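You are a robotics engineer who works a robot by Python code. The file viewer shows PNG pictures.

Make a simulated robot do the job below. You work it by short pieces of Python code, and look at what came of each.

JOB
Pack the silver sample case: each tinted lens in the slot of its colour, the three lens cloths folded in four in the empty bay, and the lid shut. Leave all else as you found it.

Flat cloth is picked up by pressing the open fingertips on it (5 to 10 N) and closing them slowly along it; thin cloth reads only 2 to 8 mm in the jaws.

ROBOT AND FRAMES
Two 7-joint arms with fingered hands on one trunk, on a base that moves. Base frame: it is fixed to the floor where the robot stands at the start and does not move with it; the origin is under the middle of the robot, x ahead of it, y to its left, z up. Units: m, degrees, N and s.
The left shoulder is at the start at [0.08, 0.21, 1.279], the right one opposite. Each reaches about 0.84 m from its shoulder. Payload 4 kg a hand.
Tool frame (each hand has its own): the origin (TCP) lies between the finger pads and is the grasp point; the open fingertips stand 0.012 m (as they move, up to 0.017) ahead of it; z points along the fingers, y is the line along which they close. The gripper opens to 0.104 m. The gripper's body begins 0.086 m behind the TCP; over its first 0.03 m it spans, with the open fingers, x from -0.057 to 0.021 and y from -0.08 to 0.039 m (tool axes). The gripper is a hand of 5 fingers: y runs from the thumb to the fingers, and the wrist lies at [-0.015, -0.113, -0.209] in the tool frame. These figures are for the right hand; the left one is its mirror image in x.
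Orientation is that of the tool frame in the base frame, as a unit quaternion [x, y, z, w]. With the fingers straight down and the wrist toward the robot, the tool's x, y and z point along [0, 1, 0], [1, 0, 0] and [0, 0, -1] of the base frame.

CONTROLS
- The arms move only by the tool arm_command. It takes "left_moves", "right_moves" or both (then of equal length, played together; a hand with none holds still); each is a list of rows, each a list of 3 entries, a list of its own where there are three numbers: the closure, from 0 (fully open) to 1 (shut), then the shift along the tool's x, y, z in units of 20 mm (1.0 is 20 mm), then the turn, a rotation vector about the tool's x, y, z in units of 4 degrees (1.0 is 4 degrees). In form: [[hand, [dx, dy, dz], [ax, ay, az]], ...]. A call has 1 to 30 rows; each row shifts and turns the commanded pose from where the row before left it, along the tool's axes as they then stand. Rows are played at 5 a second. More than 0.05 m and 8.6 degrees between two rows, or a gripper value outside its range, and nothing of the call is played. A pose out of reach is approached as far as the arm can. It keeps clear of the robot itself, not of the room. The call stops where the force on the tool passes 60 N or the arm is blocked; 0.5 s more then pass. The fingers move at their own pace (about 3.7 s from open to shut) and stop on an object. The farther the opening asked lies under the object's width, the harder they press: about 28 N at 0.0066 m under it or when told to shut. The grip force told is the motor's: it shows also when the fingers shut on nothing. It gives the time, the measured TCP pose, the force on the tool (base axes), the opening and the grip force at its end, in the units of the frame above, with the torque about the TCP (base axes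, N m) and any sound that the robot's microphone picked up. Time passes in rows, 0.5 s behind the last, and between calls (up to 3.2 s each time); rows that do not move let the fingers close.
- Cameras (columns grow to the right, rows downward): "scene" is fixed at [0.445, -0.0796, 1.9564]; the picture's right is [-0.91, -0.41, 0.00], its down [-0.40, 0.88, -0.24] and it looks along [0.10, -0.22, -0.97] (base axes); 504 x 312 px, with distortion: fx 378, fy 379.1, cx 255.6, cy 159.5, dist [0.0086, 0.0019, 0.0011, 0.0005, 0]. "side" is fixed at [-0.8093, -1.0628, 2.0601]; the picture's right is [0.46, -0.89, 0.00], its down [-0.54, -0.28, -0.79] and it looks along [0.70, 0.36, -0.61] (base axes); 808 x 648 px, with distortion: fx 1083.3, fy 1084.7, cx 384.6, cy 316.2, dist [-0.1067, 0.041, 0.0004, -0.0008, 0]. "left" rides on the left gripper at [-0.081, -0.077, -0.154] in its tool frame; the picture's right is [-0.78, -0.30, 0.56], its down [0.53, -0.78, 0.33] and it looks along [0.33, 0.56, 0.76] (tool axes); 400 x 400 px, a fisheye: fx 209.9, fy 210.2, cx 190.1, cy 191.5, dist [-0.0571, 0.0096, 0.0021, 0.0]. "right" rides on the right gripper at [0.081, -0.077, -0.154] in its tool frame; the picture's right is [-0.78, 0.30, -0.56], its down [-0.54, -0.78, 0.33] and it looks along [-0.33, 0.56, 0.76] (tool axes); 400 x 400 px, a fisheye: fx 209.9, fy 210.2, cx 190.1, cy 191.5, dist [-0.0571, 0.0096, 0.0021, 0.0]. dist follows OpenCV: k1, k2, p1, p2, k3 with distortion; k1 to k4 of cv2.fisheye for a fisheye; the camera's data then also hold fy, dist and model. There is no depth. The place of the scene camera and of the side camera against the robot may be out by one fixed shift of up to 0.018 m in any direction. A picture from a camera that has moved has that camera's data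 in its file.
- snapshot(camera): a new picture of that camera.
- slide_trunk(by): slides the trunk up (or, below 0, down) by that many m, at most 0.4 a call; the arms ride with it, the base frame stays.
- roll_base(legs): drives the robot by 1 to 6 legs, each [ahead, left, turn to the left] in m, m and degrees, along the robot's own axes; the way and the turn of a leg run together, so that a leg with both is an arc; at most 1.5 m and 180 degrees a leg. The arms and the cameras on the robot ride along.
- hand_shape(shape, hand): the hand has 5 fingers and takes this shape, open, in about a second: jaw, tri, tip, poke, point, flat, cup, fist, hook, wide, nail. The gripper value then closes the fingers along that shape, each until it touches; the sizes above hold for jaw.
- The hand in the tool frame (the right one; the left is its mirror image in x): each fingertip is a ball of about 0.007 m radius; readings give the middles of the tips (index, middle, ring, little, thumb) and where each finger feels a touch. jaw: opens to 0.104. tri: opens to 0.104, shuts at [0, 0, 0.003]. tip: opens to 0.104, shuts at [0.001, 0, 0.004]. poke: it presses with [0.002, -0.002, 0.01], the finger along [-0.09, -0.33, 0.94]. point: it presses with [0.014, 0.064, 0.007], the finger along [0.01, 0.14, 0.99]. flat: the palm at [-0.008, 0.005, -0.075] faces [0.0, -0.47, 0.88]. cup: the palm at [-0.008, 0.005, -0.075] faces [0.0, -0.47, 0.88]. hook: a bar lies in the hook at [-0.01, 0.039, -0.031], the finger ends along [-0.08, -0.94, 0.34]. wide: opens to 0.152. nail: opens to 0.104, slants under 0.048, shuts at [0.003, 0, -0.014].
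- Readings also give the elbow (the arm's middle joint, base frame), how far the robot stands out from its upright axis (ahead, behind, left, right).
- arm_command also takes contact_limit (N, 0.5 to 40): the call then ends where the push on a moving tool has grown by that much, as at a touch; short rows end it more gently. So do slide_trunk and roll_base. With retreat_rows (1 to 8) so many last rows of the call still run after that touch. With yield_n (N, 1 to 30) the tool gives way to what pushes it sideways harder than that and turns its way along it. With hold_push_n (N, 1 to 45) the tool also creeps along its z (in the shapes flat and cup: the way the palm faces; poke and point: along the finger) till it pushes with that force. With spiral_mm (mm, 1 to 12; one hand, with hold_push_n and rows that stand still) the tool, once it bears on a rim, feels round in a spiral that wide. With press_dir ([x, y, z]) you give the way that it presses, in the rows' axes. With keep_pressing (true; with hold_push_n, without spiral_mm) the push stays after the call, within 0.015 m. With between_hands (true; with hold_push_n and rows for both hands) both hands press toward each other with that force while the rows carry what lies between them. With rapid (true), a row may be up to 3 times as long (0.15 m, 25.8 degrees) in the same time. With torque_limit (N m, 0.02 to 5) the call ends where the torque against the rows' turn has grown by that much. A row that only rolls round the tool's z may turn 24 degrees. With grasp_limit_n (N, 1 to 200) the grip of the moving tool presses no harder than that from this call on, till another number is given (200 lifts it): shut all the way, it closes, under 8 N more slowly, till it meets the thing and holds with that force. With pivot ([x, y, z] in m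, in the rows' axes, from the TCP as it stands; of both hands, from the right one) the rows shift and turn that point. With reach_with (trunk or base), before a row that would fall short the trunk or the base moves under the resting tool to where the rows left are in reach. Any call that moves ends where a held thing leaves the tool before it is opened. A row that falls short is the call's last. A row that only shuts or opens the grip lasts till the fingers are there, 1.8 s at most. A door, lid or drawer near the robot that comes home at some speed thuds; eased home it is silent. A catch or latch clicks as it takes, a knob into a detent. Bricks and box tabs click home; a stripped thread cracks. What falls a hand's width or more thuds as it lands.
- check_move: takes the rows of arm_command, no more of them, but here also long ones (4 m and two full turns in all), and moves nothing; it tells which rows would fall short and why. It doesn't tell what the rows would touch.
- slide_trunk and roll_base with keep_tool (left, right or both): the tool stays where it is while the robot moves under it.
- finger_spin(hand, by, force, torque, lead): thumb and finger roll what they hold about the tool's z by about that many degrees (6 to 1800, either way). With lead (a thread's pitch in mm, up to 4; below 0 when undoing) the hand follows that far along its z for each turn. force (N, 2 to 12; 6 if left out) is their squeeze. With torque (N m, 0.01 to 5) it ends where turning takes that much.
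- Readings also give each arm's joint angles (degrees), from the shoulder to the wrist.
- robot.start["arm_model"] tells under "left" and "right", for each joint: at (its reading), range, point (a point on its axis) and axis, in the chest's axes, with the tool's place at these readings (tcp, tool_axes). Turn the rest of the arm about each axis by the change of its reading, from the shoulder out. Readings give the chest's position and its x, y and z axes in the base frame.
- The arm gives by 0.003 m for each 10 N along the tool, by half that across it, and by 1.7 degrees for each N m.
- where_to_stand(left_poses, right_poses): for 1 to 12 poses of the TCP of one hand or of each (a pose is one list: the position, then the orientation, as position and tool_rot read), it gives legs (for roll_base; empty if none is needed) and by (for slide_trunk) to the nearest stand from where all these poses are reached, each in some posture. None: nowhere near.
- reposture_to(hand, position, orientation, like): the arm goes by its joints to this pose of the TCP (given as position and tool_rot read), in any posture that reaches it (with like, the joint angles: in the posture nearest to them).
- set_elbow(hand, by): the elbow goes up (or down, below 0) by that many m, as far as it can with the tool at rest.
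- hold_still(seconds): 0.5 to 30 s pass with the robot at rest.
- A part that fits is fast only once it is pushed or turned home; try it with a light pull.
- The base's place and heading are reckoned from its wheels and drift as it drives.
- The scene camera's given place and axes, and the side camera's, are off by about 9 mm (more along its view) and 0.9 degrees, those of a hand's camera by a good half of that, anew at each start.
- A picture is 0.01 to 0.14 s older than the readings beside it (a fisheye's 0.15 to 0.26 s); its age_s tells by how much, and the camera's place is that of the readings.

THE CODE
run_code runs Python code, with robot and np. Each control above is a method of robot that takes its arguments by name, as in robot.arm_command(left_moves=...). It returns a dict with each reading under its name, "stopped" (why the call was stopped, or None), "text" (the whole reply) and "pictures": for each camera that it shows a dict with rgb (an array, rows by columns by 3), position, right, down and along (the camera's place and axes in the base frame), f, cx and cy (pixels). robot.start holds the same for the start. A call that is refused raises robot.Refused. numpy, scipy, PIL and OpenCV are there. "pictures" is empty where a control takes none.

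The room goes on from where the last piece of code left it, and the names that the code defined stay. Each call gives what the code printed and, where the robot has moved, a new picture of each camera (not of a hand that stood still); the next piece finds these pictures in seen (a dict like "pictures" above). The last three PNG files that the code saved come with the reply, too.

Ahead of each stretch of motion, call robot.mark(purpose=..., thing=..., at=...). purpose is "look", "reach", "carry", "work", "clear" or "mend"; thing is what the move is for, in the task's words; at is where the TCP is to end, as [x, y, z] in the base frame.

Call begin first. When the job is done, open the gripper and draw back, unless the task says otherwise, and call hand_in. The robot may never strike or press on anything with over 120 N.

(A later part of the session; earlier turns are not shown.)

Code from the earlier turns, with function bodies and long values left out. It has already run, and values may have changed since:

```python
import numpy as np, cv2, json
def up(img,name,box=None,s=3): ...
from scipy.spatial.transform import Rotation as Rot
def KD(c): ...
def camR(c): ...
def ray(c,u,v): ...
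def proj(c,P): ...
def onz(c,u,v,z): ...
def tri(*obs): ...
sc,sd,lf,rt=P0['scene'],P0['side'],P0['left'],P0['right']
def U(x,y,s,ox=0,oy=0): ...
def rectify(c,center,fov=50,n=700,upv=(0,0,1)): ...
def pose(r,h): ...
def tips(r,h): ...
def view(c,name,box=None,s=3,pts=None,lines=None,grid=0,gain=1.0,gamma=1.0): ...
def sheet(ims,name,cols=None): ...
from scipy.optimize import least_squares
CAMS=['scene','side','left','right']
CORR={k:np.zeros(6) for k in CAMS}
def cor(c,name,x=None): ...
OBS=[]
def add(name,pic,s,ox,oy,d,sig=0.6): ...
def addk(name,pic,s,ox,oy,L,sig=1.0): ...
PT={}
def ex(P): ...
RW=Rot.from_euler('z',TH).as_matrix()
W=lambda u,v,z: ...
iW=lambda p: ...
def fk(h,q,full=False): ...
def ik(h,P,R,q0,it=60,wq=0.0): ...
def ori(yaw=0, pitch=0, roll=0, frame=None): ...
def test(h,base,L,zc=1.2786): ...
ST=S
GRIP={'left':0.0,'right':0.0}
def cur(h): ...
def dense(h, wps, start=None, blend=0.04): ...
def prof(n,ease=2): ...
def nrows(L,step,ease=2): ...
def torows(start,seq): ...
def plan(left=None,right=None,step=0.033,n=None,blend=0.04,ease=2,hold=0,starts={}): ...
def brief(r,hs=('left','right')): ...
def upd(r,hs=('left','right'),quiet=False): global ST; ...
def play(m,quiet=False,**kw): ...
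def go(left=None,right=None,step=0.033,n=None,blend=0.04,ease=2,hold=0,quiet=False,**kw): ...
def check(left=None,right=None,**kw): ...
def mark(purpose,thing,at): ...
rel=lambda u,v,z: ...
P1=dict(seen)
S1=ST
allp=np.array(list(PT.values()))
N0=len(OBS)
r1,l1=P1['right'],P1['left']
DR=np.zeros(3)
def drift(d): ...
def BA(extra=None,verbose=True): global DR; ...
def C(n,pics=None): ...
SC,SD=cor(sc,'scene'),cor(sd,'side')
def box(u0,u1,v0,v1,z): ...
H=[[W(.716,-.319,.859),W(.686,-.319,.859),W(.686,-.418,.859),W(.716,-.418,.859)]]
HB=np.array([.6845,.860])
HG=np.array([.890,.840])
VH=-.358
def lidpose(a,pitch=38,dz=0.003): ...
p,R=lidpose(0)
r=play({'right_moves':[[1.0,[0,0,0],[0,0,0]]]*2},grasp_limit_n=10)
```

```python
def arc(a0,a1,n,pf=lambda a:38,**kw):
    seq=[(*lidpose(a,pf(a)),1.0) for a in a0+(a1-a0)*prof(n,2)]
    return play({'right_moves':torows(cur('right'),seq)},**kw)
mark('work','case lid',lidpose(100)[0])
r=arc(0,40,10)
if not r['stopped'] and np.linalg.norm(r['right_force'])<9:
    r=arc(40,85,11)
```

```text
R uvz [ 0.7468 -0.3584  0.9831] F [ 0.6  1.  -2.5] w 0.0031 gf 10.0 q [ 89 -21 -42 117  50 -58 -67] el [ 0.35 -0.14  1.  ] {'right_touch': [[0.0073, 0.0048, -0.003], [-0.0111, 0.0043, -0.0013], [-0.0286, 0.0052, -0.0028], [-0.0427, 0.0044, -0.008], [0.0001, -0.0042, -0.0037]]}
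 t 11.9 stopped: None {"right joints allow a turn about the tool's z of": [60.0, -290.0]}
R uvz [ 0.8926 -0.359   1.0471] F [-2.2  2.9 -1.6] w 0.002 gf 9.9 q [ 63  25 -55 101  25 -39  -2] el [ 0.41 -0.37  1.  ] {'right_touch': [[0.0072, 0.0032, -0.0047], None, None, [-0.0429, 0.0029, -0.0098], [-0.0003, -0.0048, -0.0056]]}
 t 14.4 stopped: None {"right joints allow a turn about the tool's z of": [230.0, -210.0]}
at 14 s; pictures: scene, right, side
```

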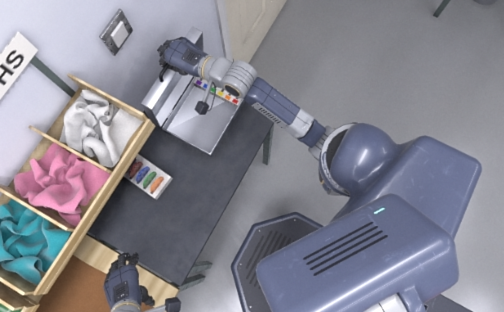

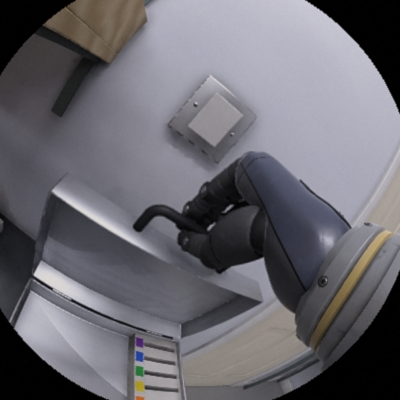

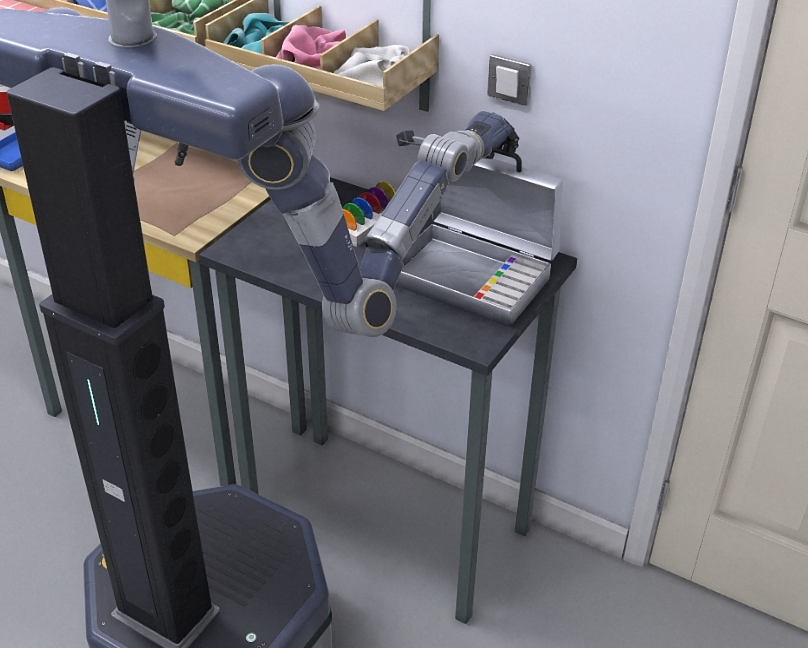

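```python
P2=dict(seen); S2=ST
seq=[(*lidpose(a,38),1.0) for a in np.linspace(85,107,12)[1:]]
r=play({'right_moves':torows(cur('right'),seq)},contact_limit=6)
p,R=cur('right'); q=iW(p-R[:,2]*0.003); d=q[[0,2]]-HG; print('angle',np.degrees(np.arctan2(d[1],-d[0]))-np.degrees(np.arctan2(.02,.2055)))
```

```text
R uvz [ 0.9062 -0.3588  1.0465] F [ 0.5 -0.9  3.7] w 0.0014 gf 10.6 q [ 60  28 -54  98  24 -38  -1] el [ 0.42 -0.38  1.01] {'right_touch': [[0.0069, 0.0033, -0.0039], None, None, [-0.0437, 0.0027, -0.0103], [-0.0001, -0.005, -0.0055]]}
 t 15.9 stopped: stopped in row 3 (right hand): the force on the tool changed by as much as was asked; the commanded pose now lies on the row's line, as far along as the tool got {"right joints allow a turn about the tool's z of": [220.0, -210.0], 'stopped in row 3 (right hand)': "the force on the tool changed by as much as was asked; the commanded pose now lies on the row's line, as far along as the tool got"}
angle 88.36200155297306
at 16 s; pictures: scene, right, side
```

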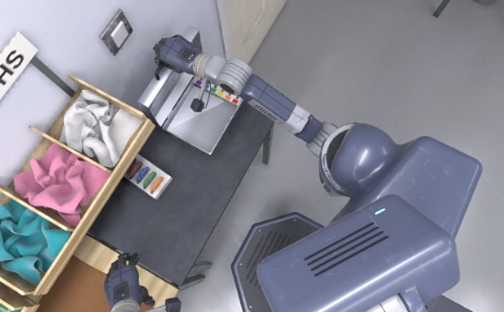

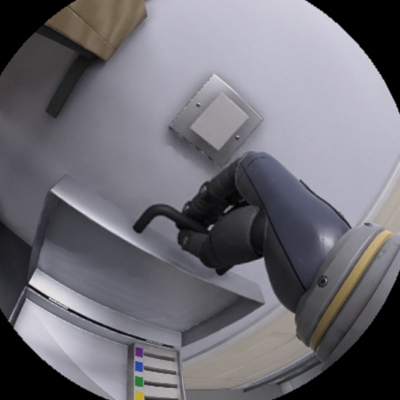

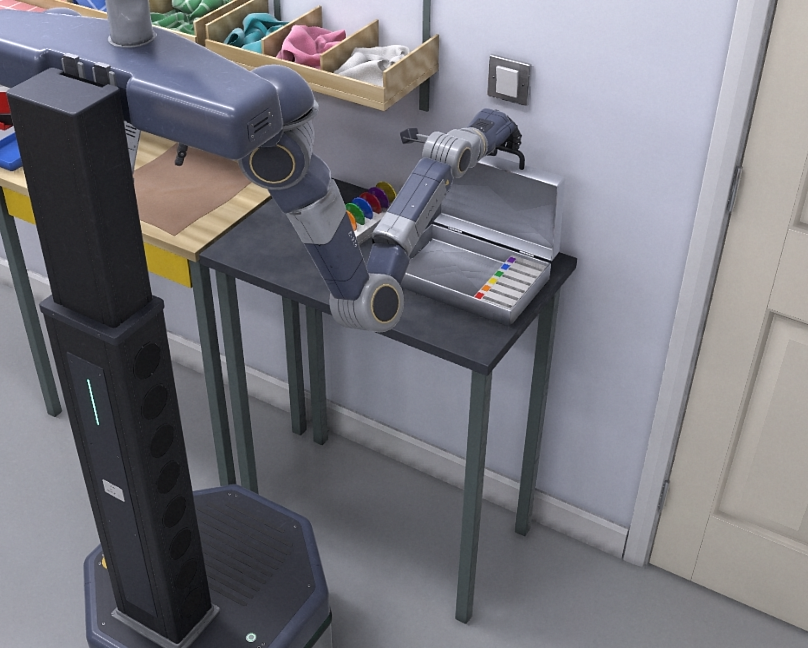

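```python
seq=[(lidpose(a,38)[0]+np.array([0,0,.0008]),lidpose(a,38)[1],1.0) for a in np.linspace(88.4,106,10)[1:]]
r=play({'right_moves':torows(cur('right'),seq)},contact_limit=8)
p,R=cur('right'); q=iW(p-R[:,2]*0.003); d=q[[0,2]]-HG; print('angle',np.degrees(np.arctan2(d[1],-d[0]))-np.degrees(np.arctan2(.02,.2055)))
```

```text
R uvz [ 0.9682 -0.3583  1.0337] F [-0.2  0.3  8.7] w 0.0 gf 10.2 q [ 49  36 -49  83  22 -30   6] el [ 0.46 -0.4   1.03] {'right_touch': [[0.0045, 0.0024, -0.0043], None, None, [-0.0425, 0.0048, -0.0112], [0.0004, -0.0029, -0.0048]]}
 t 18.8 stopped: None {"right joints allow a turn about the tool's z of": [190.0, -20.0]}
angle 105.72192777990075
at 19 s; pictures: scene, right, side
```

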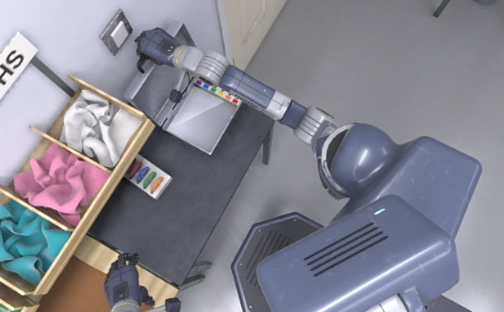

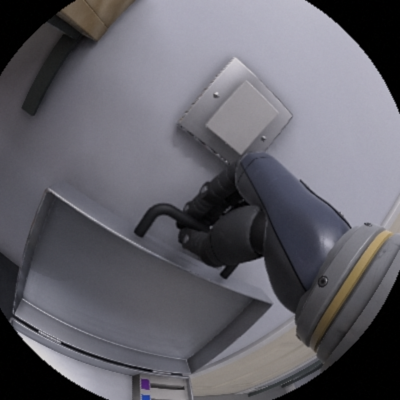

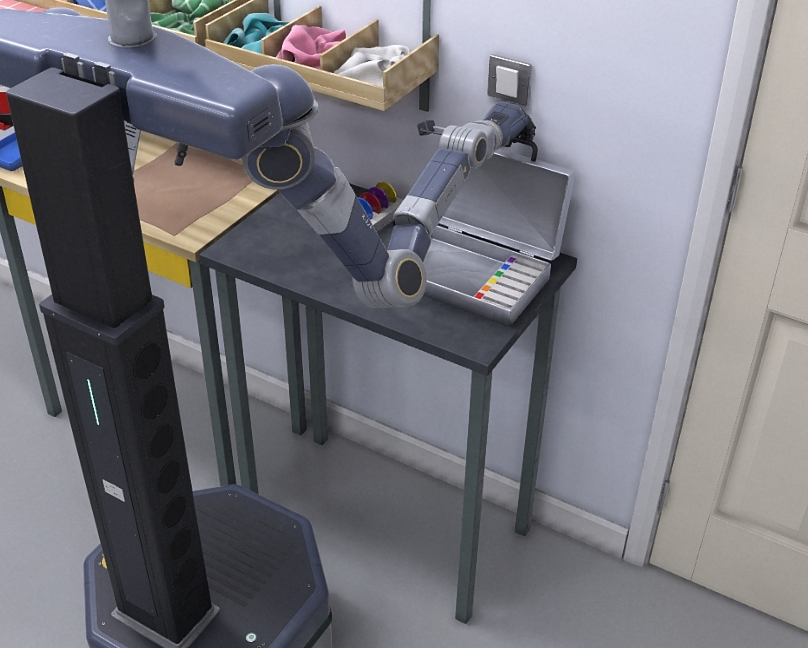

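```python
P3=dict(seen); S3=ST
p,R=cur('right')
mark('clear','case lid',W(.78,-.37,1.0))
seq=[(p-R[:,1]*0.001-R[:,2]*0.001,R,0.8),(p-R[:,1]*0.002-R[:,2]*0.002,R,0.8),(p-R[:,1]*0.002-R[:,2]*0.003,R,0.8),(p-R[:,1]*0.002-R[:,2]*0.004,R,0.8)]
m0=torows((p,R),seq); GRIP['right']=0.8
m1=plan(right=[(p-R[:,2]*0.05,R,0.8),(W(.85,-.365,1.06),ori(0,25),0.8),(W(.76,-.37,.99),ori(0,5),0.8)],starts={'right':seq[-1][:2]},step=0.028)
r=play({'right_moves':m0+m1['right_moves']})
```

```text
R uvz [ 0.7597 -0.3682  0.985 ] F [0.1 1.1 1.7] w 0.0201 gf 0.0 q [ 72  25 -56 112  28 -82  -2] el [ 0.39 -0.38  1.  ] 
 t 22.2 stopped: None {"right joints allow a turn about the tool's z of": [70.0, -200.0]}
at 22 s; pictures: scene, right, side
```

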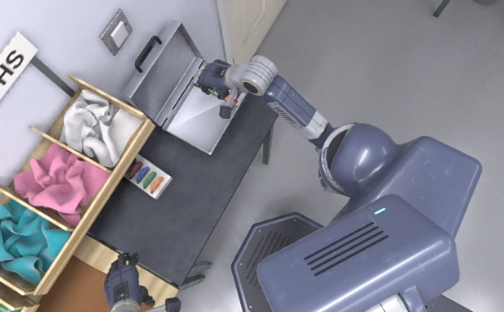

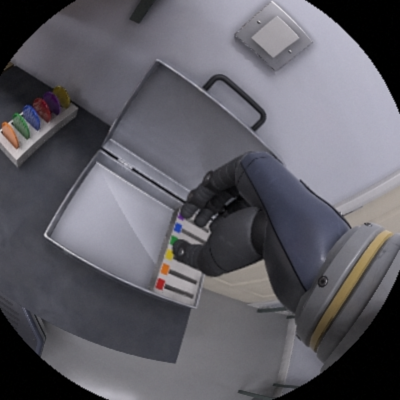

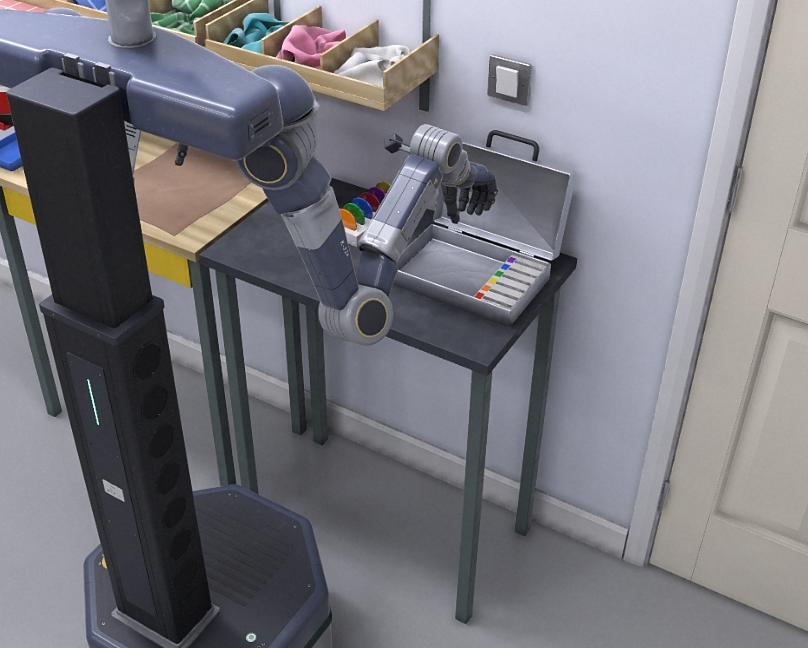

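```python
def snap(n,k=4):
    L=[robot.snapshot(camera=n) for _ in range(k)]
    L=[x['pictures'][n] if 'pictures' in x else x for x in L]
    c=dict(L[-1]); c['rgb']=np.round(np.mean([x['rgb'].astype(float) for x in L],0)).astype(np.uint8); return c
P4={n:snap(n) for n in CAMS}; S4=ST
view(C('right',P4),'a.png',(30,130,230,320),7,grid=10,gamma=.8)
sheet([view(C('side',P4),None,(455,235,565,330),9,grid=10),view(C('right',P2),None,(110,320,200,400),9,grid=10)],'b.png')
sheet([view(C('right',P4),None,(0,75,90,175),9,grid=10,gamma=.8),view(C('left',P4),None,(170,85,265,155),9,grid=10)],'c.png')
```

```text
at 22 s; pictures: a.png, b.png, c.png
```

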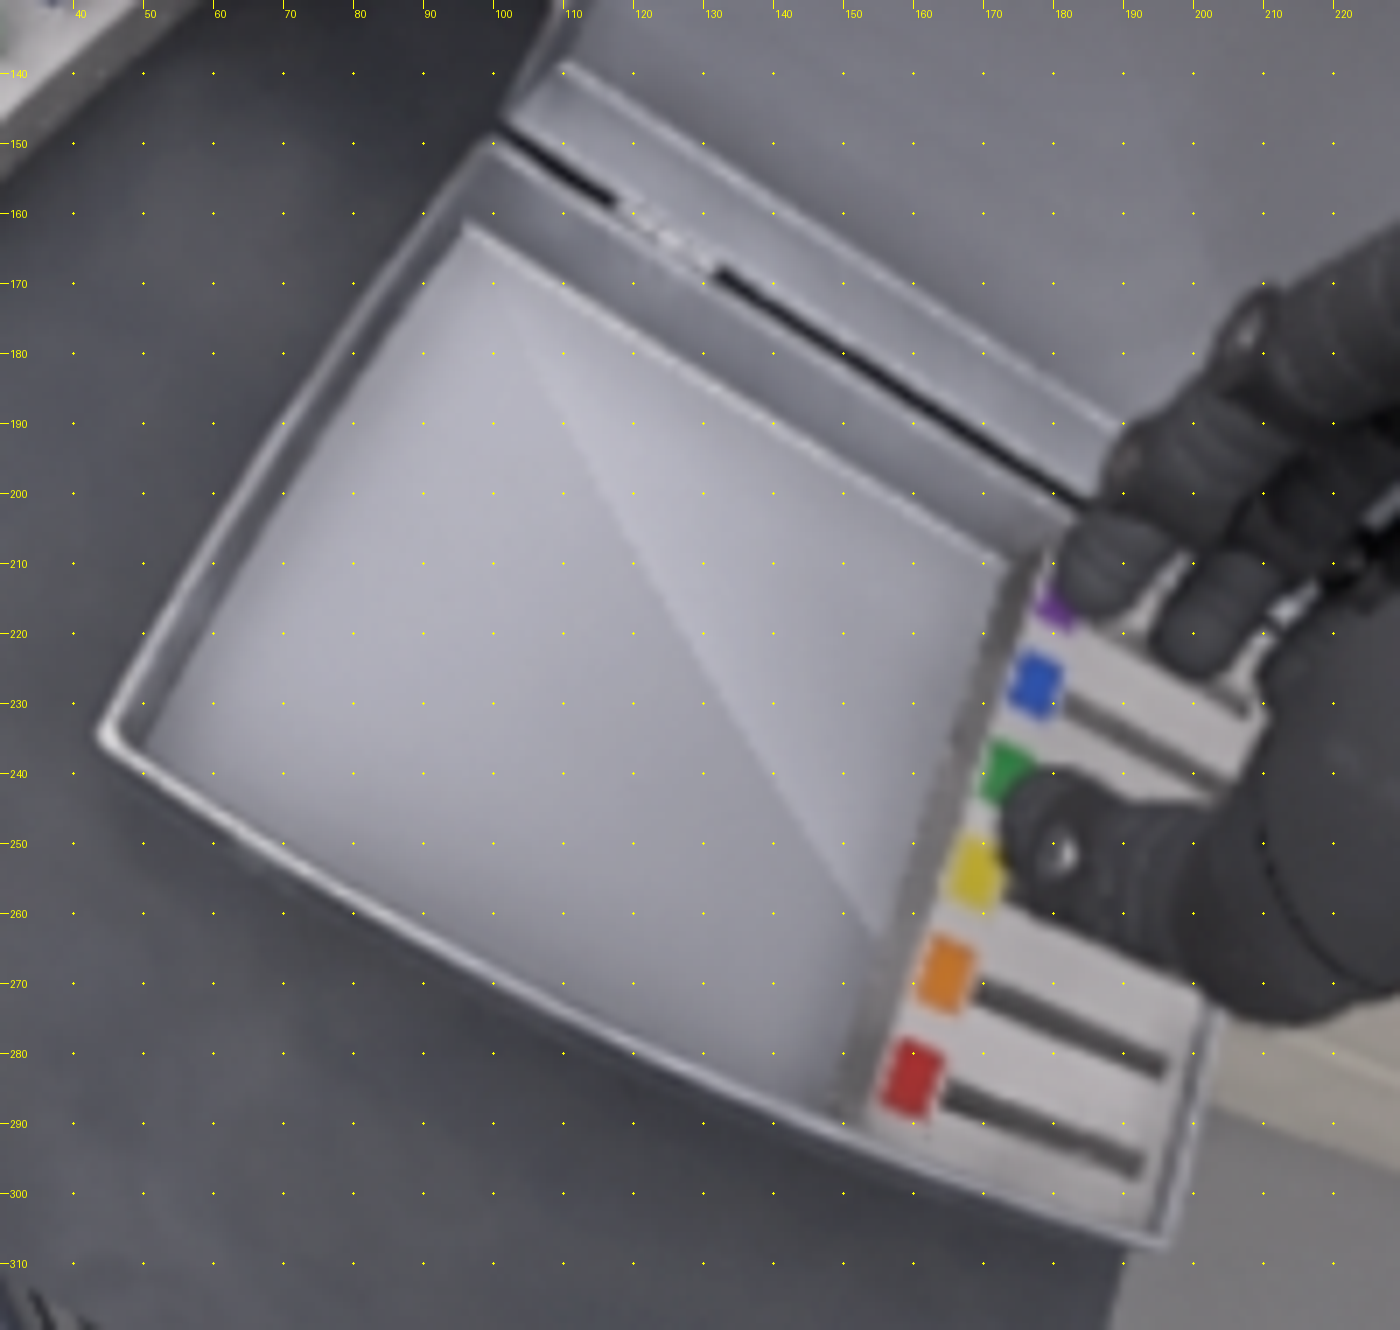

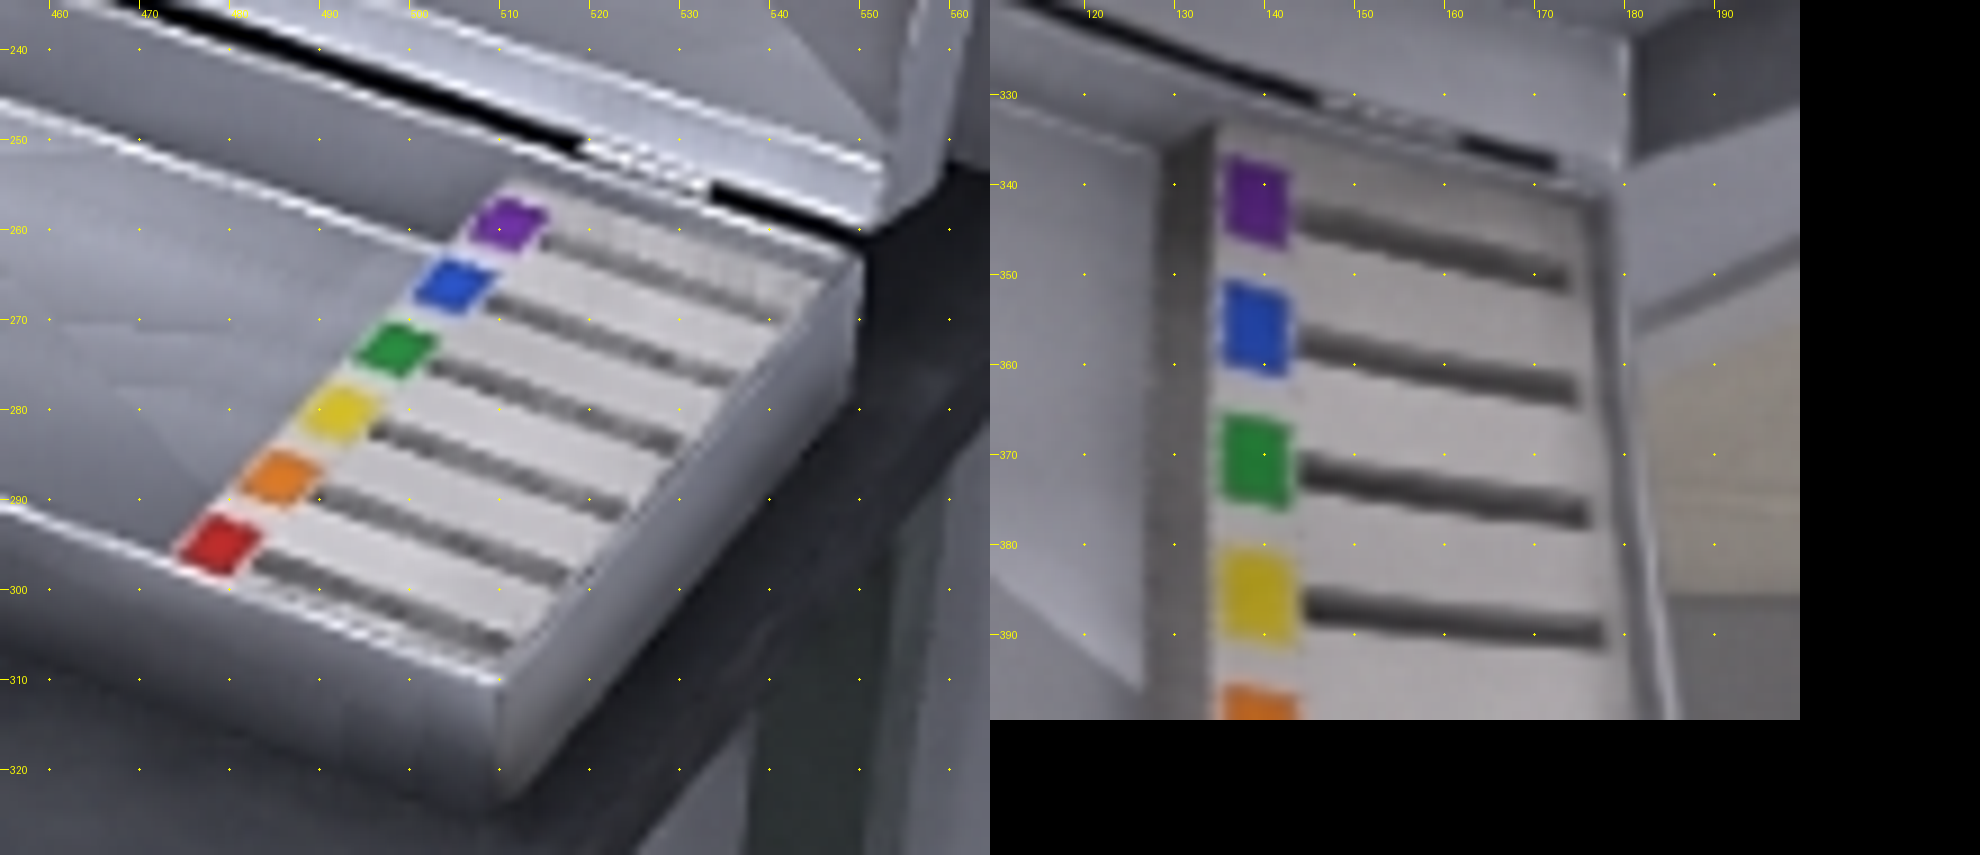

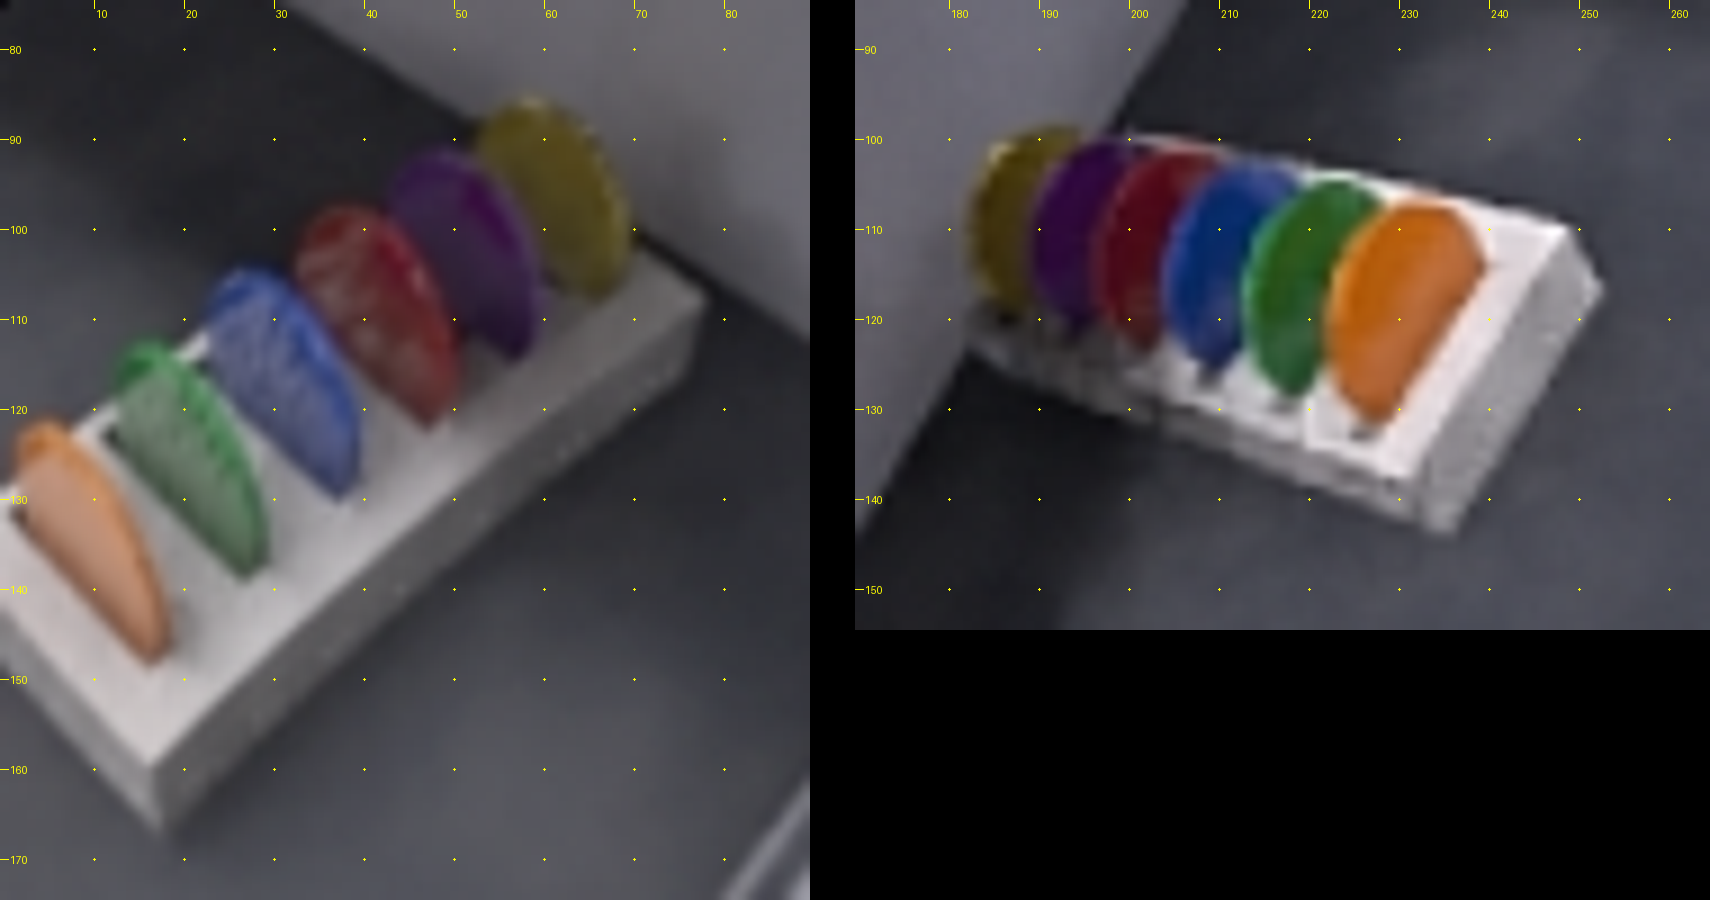

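```python
add('side',P4['side'],9,455,235,dict(kP=(508,224),kB=(453,286),kG=(396,349),kY=(339,413),kO=(280,478),kR=(220,544),aP=(545,241),aB=(490,301),aG=(430,366),aY=(371,431),aO=(313,495),aR=(254,561)),0.4)
sh=lambda d,dx:{k:(v[0]-dx,v[1]) for k,v in d.items()}
add('right',P2['right'],9,110,320,sh(dict(kP=(1257,202),kB=(1256,329),kG=(1257,461),kY=(1260,598),aP=(1297,215),aB=(1298,339),aG=(1299,469),aY=(1303,605),bP=(1570,280)),990),0.4)
add('right',P4['right'],7,30,130,dict(kB=(1035,685),kO=(946,974),kR=(911,1080),aB=(1062,701),aO=(975,987),aR=(942,1093),bP=(1250,712)),0.4)
add('right',P4['right'],9,0,75,dict(rFRt=(148,768),rFRb=(165,832),rBRt=(708,296)))
add('side',sd,4,180,10,dict(rBRt=(906,762)))
add('right',r1,5,0,30,dict(rBRt=(380,512)),1.0)
def ex2(P):
    r=ex(P); z=np.array([P[a+c][2] for a in 'ka' for c in 'ROYGBP']+[P['bP'][2]]); return r+list((z-z.mean())/0.0005)
BA(ex2)
for k in sorted(PT):
    if k[0] in 'abkr': print(k,iW(PT[k]))
zs=np.mean([PT['a'+c][2] for c in 'ROYGBP'])
c4=C('right',P4);c2=C('right',P2)
for n,c,q in [('bO',c4,U(1166,1070,7,30,130)),('bR',c4,U(1142,1166,7,30,130)),('bB',c2,U(588,392,9,110,320)),('bG',c2,U(600,512,9,110,320)),('bY',c2,U(614,635,9,110,320)),
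   ('wid',c4,U(1070,1010,7,30,130)),('wid',c4,U(1060,1040,7,30,130)),('blockFL',c4,U(868,1120,7,30,130))]:
    print(n,iW(onz(c,*q,zs)))
for n,q in [('rimFL',(100,735)),('rimFR',(1167,1248)),('rimBL',(490,140))]: print(n,iW(onz(c4,*U(*q,7,30,130),.8398)))
for n,q in [('floorBL',(465,225)),('floorBR',(1003,565))]: print(n,iW(onz(c4,*U(*q,7,30,130),.805)))
```

```text
rms 0.5642308722250668 drift [-0.0001  0.0012 -0.0013]
scene [-4.5654 11.5879 -6.4346] [0.5295 0.304  0.2623]
side [-3.5438  9.1365 -8.6768] [-0.6014  0.1014  0.046 ]
left [ 3.4613  0.2239 -0.9746] [-0.0971  0.5295 -0.4904]
right [ 3.4354 -2.3124 -6.5992] [-0.6116  0.2434 -0.0688]
aB [ 0.8423 -0.4368  0.8345]
aG [ 0.8156 -0.4363  0.8345]
aO [ 0.7598 -0.4371  0.8348]
aP [ 0.8698 -0.4366  0.8345]
aR [ 0.7322 -0.4372  0.8348]
aY [ 0.788  -0.4362  0.8345]
bBR [0.9596 0.2439 0.776 ]
bFR [0.6261 0.2263 0.7987]
bP [ 0.8681 -0.4957  0.8347]
brk [ 0.991  -0.155   1.0311]
kB [ 0.8423 -0.4282  0.8347]
kG [ 0.8157 -0.4282  0.8347]
kO [ 0.7601 -0.4289  0.8349]
kP [ 0.8701 -0.4279  0.8347]
kR [ 0.7326 -0.4288  0.8349]
kY [ 0.7884 -0.4283  0.8347]
rBRt [ 0.9513 -0.14    0.8321]
rFLb [ 0.7945 -0.0409  0.8023]
rFLt [ 0.7944 -0.0413  0.8267]
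rFRb [ 0.7864 -0.121   0.8025]
rFRt [ 0.7855 -0.1207  0.8292]
bO [ 0.7593 -0.4962  0.8346]
bR [ 0.7325 -0.4964  0.8346]
bB [ 0.8425 -0.4954  0.8346]
bG [ 0.815  -0.4953  0.8346]
bY [ 0.7876 -0.4952  0.8346]
wid [ 0.7644 -0.4641  0.8346]
wid [ 0.7561 -0.4637  0.8346]
blockFL [ 0.7193 -0.4218  0.8346]
rimFL [ 0.7138 -0.2364  0.8398]
rimFR [ 0.7126 -0.5065  0.8398]
rimBL [ 0.8889 -0.2381  0.8398]
floorBL [ 0.8863 -0.2414  0.805 ]
floorBR [ 0.8866 -0.4211  0.805 ]
at 22 s; pictures: none, as the robot has not moved
```

```python
def resid(thr=0.0):
    Rd,td=drift(DR); G={}
    for j,o in enumerate(OBS):
        c=cor(o[1],o[0]); e0=j<N0
        if e0 and o[0] in('left','right'):
            c['position']=Rd@c['position']+td
            for a in ('right','down','along'): c[a]=Rd@c[a]
        P=PT[o[2]] if isinstance(o[2],str) else (Rd@o[2]+td if e0 else o[2])
        G.setdefault((o[0],id(o[1])),[]).append((o[2] if isinstance(o[2],str) else 'tip',np.round(proj(c,P)[0]-o[3],1).tolist()))
    for k,v in G.items(): print(k[0],[x for x in v if np.hypot(*x[1])>=thr])
resid()
for nm,P_,S_ in (('P2',P2,S2),('P4',P4,S4),('P1',P1,S1)):
    p,R=pose(S_,'right'); print(nm,(P_['right']['position']-p)@R,P_['right']['along']@R,P_['right']['age_s'],S_['chest position'])
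```

```text
left [('lBL', [0.0, 0.0]), ('lFL', [0.2, -0.4]), ('lBR', [-0.3, -0.0]), ('lFR', [-0.1, -0.3]), ('cFL', [-0.0, 0.1]), ('cBL', [-0.1, -0.6]), ('cFLs', [0.1, -0.3]), ('rFLb', [-0.1, -0.2]), ('rFRb', [-0.1, 0.0]), ('rFLt', [0.5, -0.2]), ('rFRt', [0.2, -0.0]), ('tBL', [-0.2, 0.1]), ('wFR', [-0.2, -0.1]), ('bFR', [-0.1, 0.1]), ('brk', [-0.2, -0.5]), ('tip', [-0.5, 0.4]), ('tip', [0.3, -0.5]), ('tip', [0.2, -0.9]), ('tip', [-1.2, -0.0])]
right [('lBL', [0.2, -0.2]), ('lFL', [-0.5, 0.3]), ('lBR', [-0.2, -0.3]), ('lFR', [-0.7, 0.6]), ('cFL', [0.2, -0.0]), ('cBL', [1.2, -0.7]), ('cFLs', [-0.1, -0.1]), ('cBR', [0.2, 0.9]), ('rFLb', [-0.0, -0.3]), ('rFRb', [0.2, 0.0]), ('rFLt', [-0.2, -0.2]), ('rFRt', [0.1, 0.6]), ('tBL', [0.1, -0.9]), ('bFR', [-0.4, 0.0]), ('bBR', [-0.7, -0.5]), ('s1', [0.3, -0.2]), ('s2', [0.0, 0.4]), ('brk', [-0.2, 0.2]), ('tip', [-1.4, 1.5]), ('tip', [-1.9, -0.1]), ('tip', [-1.9, 1.6]), ('tip', [-0.3, -2.8])]
side [('lBL', [0.3, 0.5]), ('lFL', [-0.2, -0.0]), ('lBR', [0.1, 0.4]), ('lFR', [-0.0, 0.1]), ('cFL', [-0.8, 0.1]), ('cFR', [-0.1, -0.1]), ('cBR', [-0.2, -0.6]), ('cFLs', [-0.3, -0.1]), ('rFLt', [-0.0, -0.3]), ('rFRt', [-0.8, -0.2]), ('rFRb', [-0.3, 0.0]), ('tBL', [0.1, 0.4]), ('tBR', [0.1, -0.1]), ('tFR', [-0.3, 0.6]), ('tFL', [-0.1, -0.5]), ('wFR', [-0.1, 0.1]), ('bBR', [0.3, 0.1]), ('s1', [-0.0, 0.2]), ('s2', [-0.2, -0.1]), ('shFRb', [-0.0, 0.0]), ('shRB', [-0.1, 0.1]), ('shRF', [0.2, -0.1]), ('d2F', [0.1, -0.0]), ('shLF', [0.1, -0.0]), ('brk', [0.1, -0.2]), ('tip', [-0.2, 0.2]), ('tip', [0.3, 0.5]), ('tip', [0.6, 0.4]), ('tip', [-0.3, -0.4]), ('tip', [0.5, 0.1]), ('tip', [-0.2, -0.2]), ('tip', [0.5, 0.2]), ('tip', [-0.4, 0.8]), ('tip', [0.3, -1.5]), ('rBRt', [0.0, 0.1])]
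scene [('lBL', [0.1, 0.3]), ('lFL', [-0.3, 0.0]), ('lBR', [0.5, -0.1]), ('lFR', [0.0, -0.3]), ('cFL', [-0.1, -0.2]), ('cFR', [-0.1, -0.5]), ('cBL', [0.7, 0.2]), ('cFLs', [-0.1, 0.4]), ('tBR', [0.1, 0.2]), ('tFR', [0.4, 0.0]), ('s1', [-0.1, 0.0]), ('s2', [-0.1, -0.0]), ('shFRb', [-0.0, -0.1]), ('shRB', [-0.0, -0.1]), ('shRF', [0.1, 0.3]), ('rFLt', [-0.0, 0.2]), ('rFRt', [-0.2, -0.2]), ('rFLb', [0.2, -0.1]), ('rFRb', [-0.4, 0.2]), ('wFR', [-0.1, -0.3]), ('tFL', [0.3, 0.0]), ('bFR', [-0.3, -0.1]), ('d2F', [0.0, 0.1]), ('shLF', [0.0, 0.1]), ('tip', [-0.4, 0.1]), ('tip', [0.1, -0.2])]
right [('lBL', [0.0, -0.2]), ('lFL', [0.3, 0.1]), ('lFR', [-0.2, 0.1]), ('cFL', [0.5, -0.0]), ('cBL', [-0.4, 0.0]), ('cFLs', [0.4, 0.2]), ('rFLb', [0.4, 0.1]), ('rFRb', [0.6, -0.1]), ('rFLt', [0.5, 0.1]), ('rFRt', [0.6, 0.1]), ('brk', [-0.8, 0.3]), ('tFR', [0.0, -0.9]), ('rBRt', [1.9, 1.0])]
left [('lBL', [-0.1, 0.4]), ('lFL', [-0.1, 0.2]), ('lBR', [-0.1, -0.0]), ('lFR', [-0.2, -0.0]), ('cFL', [0.1, 0.4]), ('cBL', [-0.1, -0.2]), ('cFR', [0.2, 0.1]), ('cFLs', [-0.1, 0.3]), ('rFLb', [0.2, 0.5]), ('rFRb', [0.1, 0.4]), ('rFLt', [0.2, 0.5]), ('rFRt', [0.3, 0.3]), ('tFR', [-0.1, -0.1]), ('tFL', [0.0, -0.1]), ('wFR', [0.1, 0.0]), ('bFR', [0.1, -0.2]), ('brk', [0.2, -0.4])]
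side [('kP', [0.2, -0.1]), ('kB', [0.0, 0.1]), ('kG', [0.1, -0.0]), ('kY', [0.1, 0.0]), ('kO', [0.1, 0.4]), ('kR', [-0.1, 0.5]), ('aP', [-0.0, -0.4]), ('aB', [-0.1, -0.1]), ('aG', [0.1, -0.5]), ('aY', [0.1, -0.5]), ('aO', [0.2, 0.0]), ('aR', [0.0, 0.2])]
right [('kP', [-0.1, 0.1]), ('kB', [-0.0, 0.4]), ('kG', [-0.1, 0.1]), ('kY', [-0.1, 0.0]), ('aP', [0.1, 0.1]), ('aB', [0.2, 0.5]), ('aG', [-0.0, 0.2]), ('aY', [-0.0, 0.2]), ('bP', [-0.1, 0.4])]
right [('kB', [0.1, -0.7]), ('kO', [-0.1, -0.1]), ('kR', [0.1, -0.2]), ('aB', [0.0, -0.8]), ('aO', [-0.2, 0.0]), ('aR', [-0.0, -0.1]), ('bP', [0.3, -0.3]), ('rFRt', [-0.1, -0.2]), ('rFRb', [0.1, 0.5]), ('rBRt', [-0.4, -0.3])]
P2 [ 0.0818 -0.0768 -0.1535] [-0.3356  0.5541  0.7617] 0.23 [0.2839, -0.0746, 1.2786]
P4 [ 0.0821 -0.0762 -0.1538] [-0.3348  0.5533  0.7626] 0.203 [0.2831, -0.0747, 1.2783]
P1 [ 0.0818 -0.077  -0.1534] [-0.3354  0.5548  0.7613] 0.222 [0.2828, -0.0738, 1.2786]
at 22 s; pictures: none, as the robot has not moved
```

```python
ORD=['O','G','B','R','P','Y']
def hsv(a): 
    h=cv2.cvtColor(a.astype(np.float32)/255,cv2.COLOR_RGB2HSV); return h[...,0],h[...,1],h[...,2]
HUE={'O':26,'G':128,'B':222,'R':350,'P':287,'Y':52}
def disc(cen,nrm,rad,th,zmin=None,n=48):
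    nrm=nrm/np.linalg.norm(nrm); a=np.cross([0,0,1],nrm);a/=np.linalg.norm(a);b=np.cross(nrm,a)
    t=np.linspace(0,2*np.pi,n,endpoint=False); ring=cen+rad*(np.cos(t)[:,None]*a+np.sin(t)[:,None]*b)
    P=np.vstack([ring+nrm*th/2,ring-nrm*th/2])
    if zmin is not None:
        lo=P[:,2]<zmin; hw=np.sqrt(max(rad**2-(cen[2]-zmin)**2,0))
        P=np.vstack([P[~lo]]+[[np.array([cen[0],cen[1],zmin])+s*hw*a+e*nrm*th/2] for s in(-1,1) for e in(-1,1)])
    return P
def render(c,discs,bx,ss=8):
    w,h=bx[2]-bx[0],bx[3]-bx[1]; lab=np.zeros((h*ss,w*ss),np.uint8)
    order=np.argsort([-np.linalg.norm(d.mean(0)-c['position']) for d in discs])
    for i in order:
        q=(proj(c,discs[i])-np.array(bx[:2])+.5)*ss-.5
        cv2.fillConvexPoly(lab,np.round(cv2.convexHull(q.astype(np.float32))[:,0]*16).astype(np.int32),int(i+1),8,4)
    return [cv2.resize((lab==i+1).astype(np.float32),(w,h),interpolation=cv2.INTER_AREA) for i in range(len(discs))]
def masks(c,bx,cols,ss=4,smin=0.3):
    a=cv2.resize(c['rgb'][bx[1]:bx[3],bx[0]:bx[2]],None,fx=ss,fy=ss,interpolation=cv2.INTER_CUBIC); H,Sa,V=hsv(a)
    D=np.array([np.abs((H-HUE[k]+180)%360-180) for k in ORD]); am=D.argmin(0)
    return [cv2.resize(((am==ORD.index(k))&(D.min(0)<25)&(Sa>smin)).astype(np.float32),(bx[2]-bx[0],bx[3]-bx[1]),interpolation=cv2.INTER_AREA) for k in cols]
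def rackdiscs(x):
    u,v,z,yaw,sp,rad,th,lean=x; e=RW@np.array([np.cos(yaw),np.sin(yaw),0])
    return [disc(W(u,v,z)+e*sp*i,e*np.cos(lean)+np.array([0,0,-np.sin(lean)]),rad,th,.828) for i in range(6)]
V=[(C('right',P4),(0,80,80,155),.27),(C('left',P4),(175,92,245,138),.35),(C('right',P1),(12,105,80,145),.35),(cor(sd,'side'),(328,175,402,235),.35)]
MK=[masks(c,b,ORD,smin=s) for c,b,s in V]
def ff(x):
    D=rackdiscs(x); return np.concatenate([cv2.GaussianBlur(a-m,(0,0),0.8).ravel() for (c,b,s),M in zip(V,MK) for a,m in zip(render(c,D,b),M)])
def fit(f,x0,st,it=12):
    x=np.array(x0,float);st=np.array(st)
    for _ in range(it):
        r=f(x);J=np.array([(f(x+np.eye(len(x))[i]*st[i])-f(x-np.eye(len(x))[i]*st[i]))/2 for i in range(len(x))]).T
        x=x+np.linalg.solve(J.T@J+1e-3*np.eye(len(x)),-J.T@r)*st
    return x,float((f(x)**2).sum())
xr,e=fit(ff,[.808,-.083,.834,-.11,.026,.028,.004,0],[4e-4]*3+[.005,1e-4,3e-4,3e-4,.01]); print(xr,e,np.degrees(xr[[3,7]]))
ims=[]
for c,b,s in V: ims.append(view(c,None,b,9,lines=[d[:len(d)//2] for d in [disc(W(*xr[:3])+RW@np.array([np.cos(xr[3]),np.sin(xr[3]),0])*xr[4]*i,RW@np.array([np.cos(xr[3]),np.sin(xr[3]),-xr[7]]),xr[5],0) for i in range(6)]],gamma=.8))
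sheet(ims,'a.png',2)
```

```text
[ 0.8099 -0.0784  0.8392 -0.1174  0.0267  0.0273  0.0068 -0.0649] 448.58642578125 [-6.7254 -3.7176]
at 22 s; pictures: a.png
```

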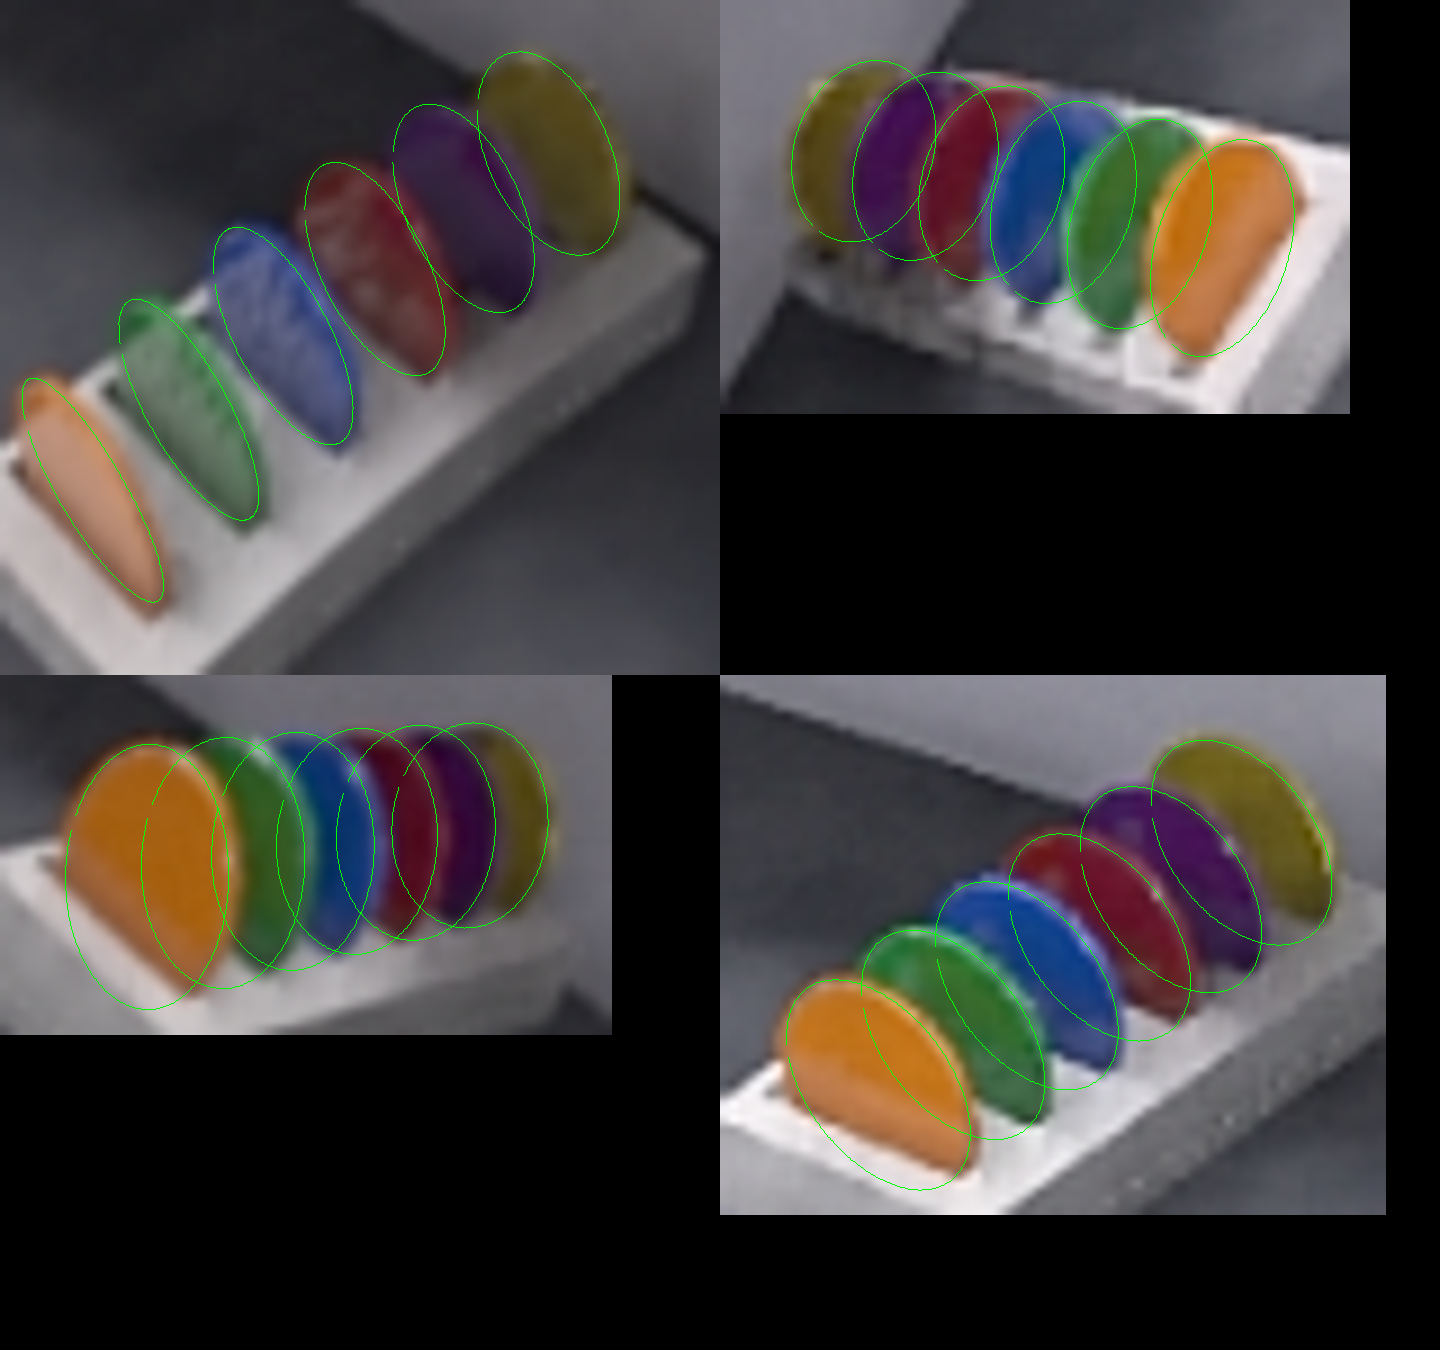

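```python
def toolcam(c,r,h):
    p,R=pose(r,h); o=dict(c); o['position']=(c['position']-p)@R
    for a in('right','down','along'): o[a]=np.array(c[a])@R
    return o
tc=toolcam(C('right',P4),S4,'right')
def onx(c,u,v,x):
    o,d=ray(c,u,v); return o+d*(x-o[0])/d[0]
print(S4['right_fingertips'])
for n,q,x in [('tip',(187.5,210.5),.006),('DIP',(190.3,195),.014),('PIP',(207.5,178),.016),('thumbIP',(181.5,251.5),.009)]: print(n,onx(tc,*q,x))
view(C('side',P4),'a.png',(425,150,515,235),12,tips(S4,'right'),gamma=.55)
view(C('right',P4),'b.png',(160,140,280,285),8,tips(S4,'right'),gamma=.55)
```

```text
[[0.0058, 0.0164, 0.0049], [-0.0108, 0.0174, 0.0035], [-0.0286, 0.0176, -0.0005], [-0.0422, 0.0196, -0.0131], [0.0002, -0.0187, 0.0025]]
tip [ 0.006   0.0177 -0.0007]
DIP [ 0.014   0.0268 -0.0118]
PIP [ 0.016   0.0339 -0.0371]
thumbIP [ 0.009  -0.0293 -0.0221]
at 22 s; pictures: a.png, b.png
```

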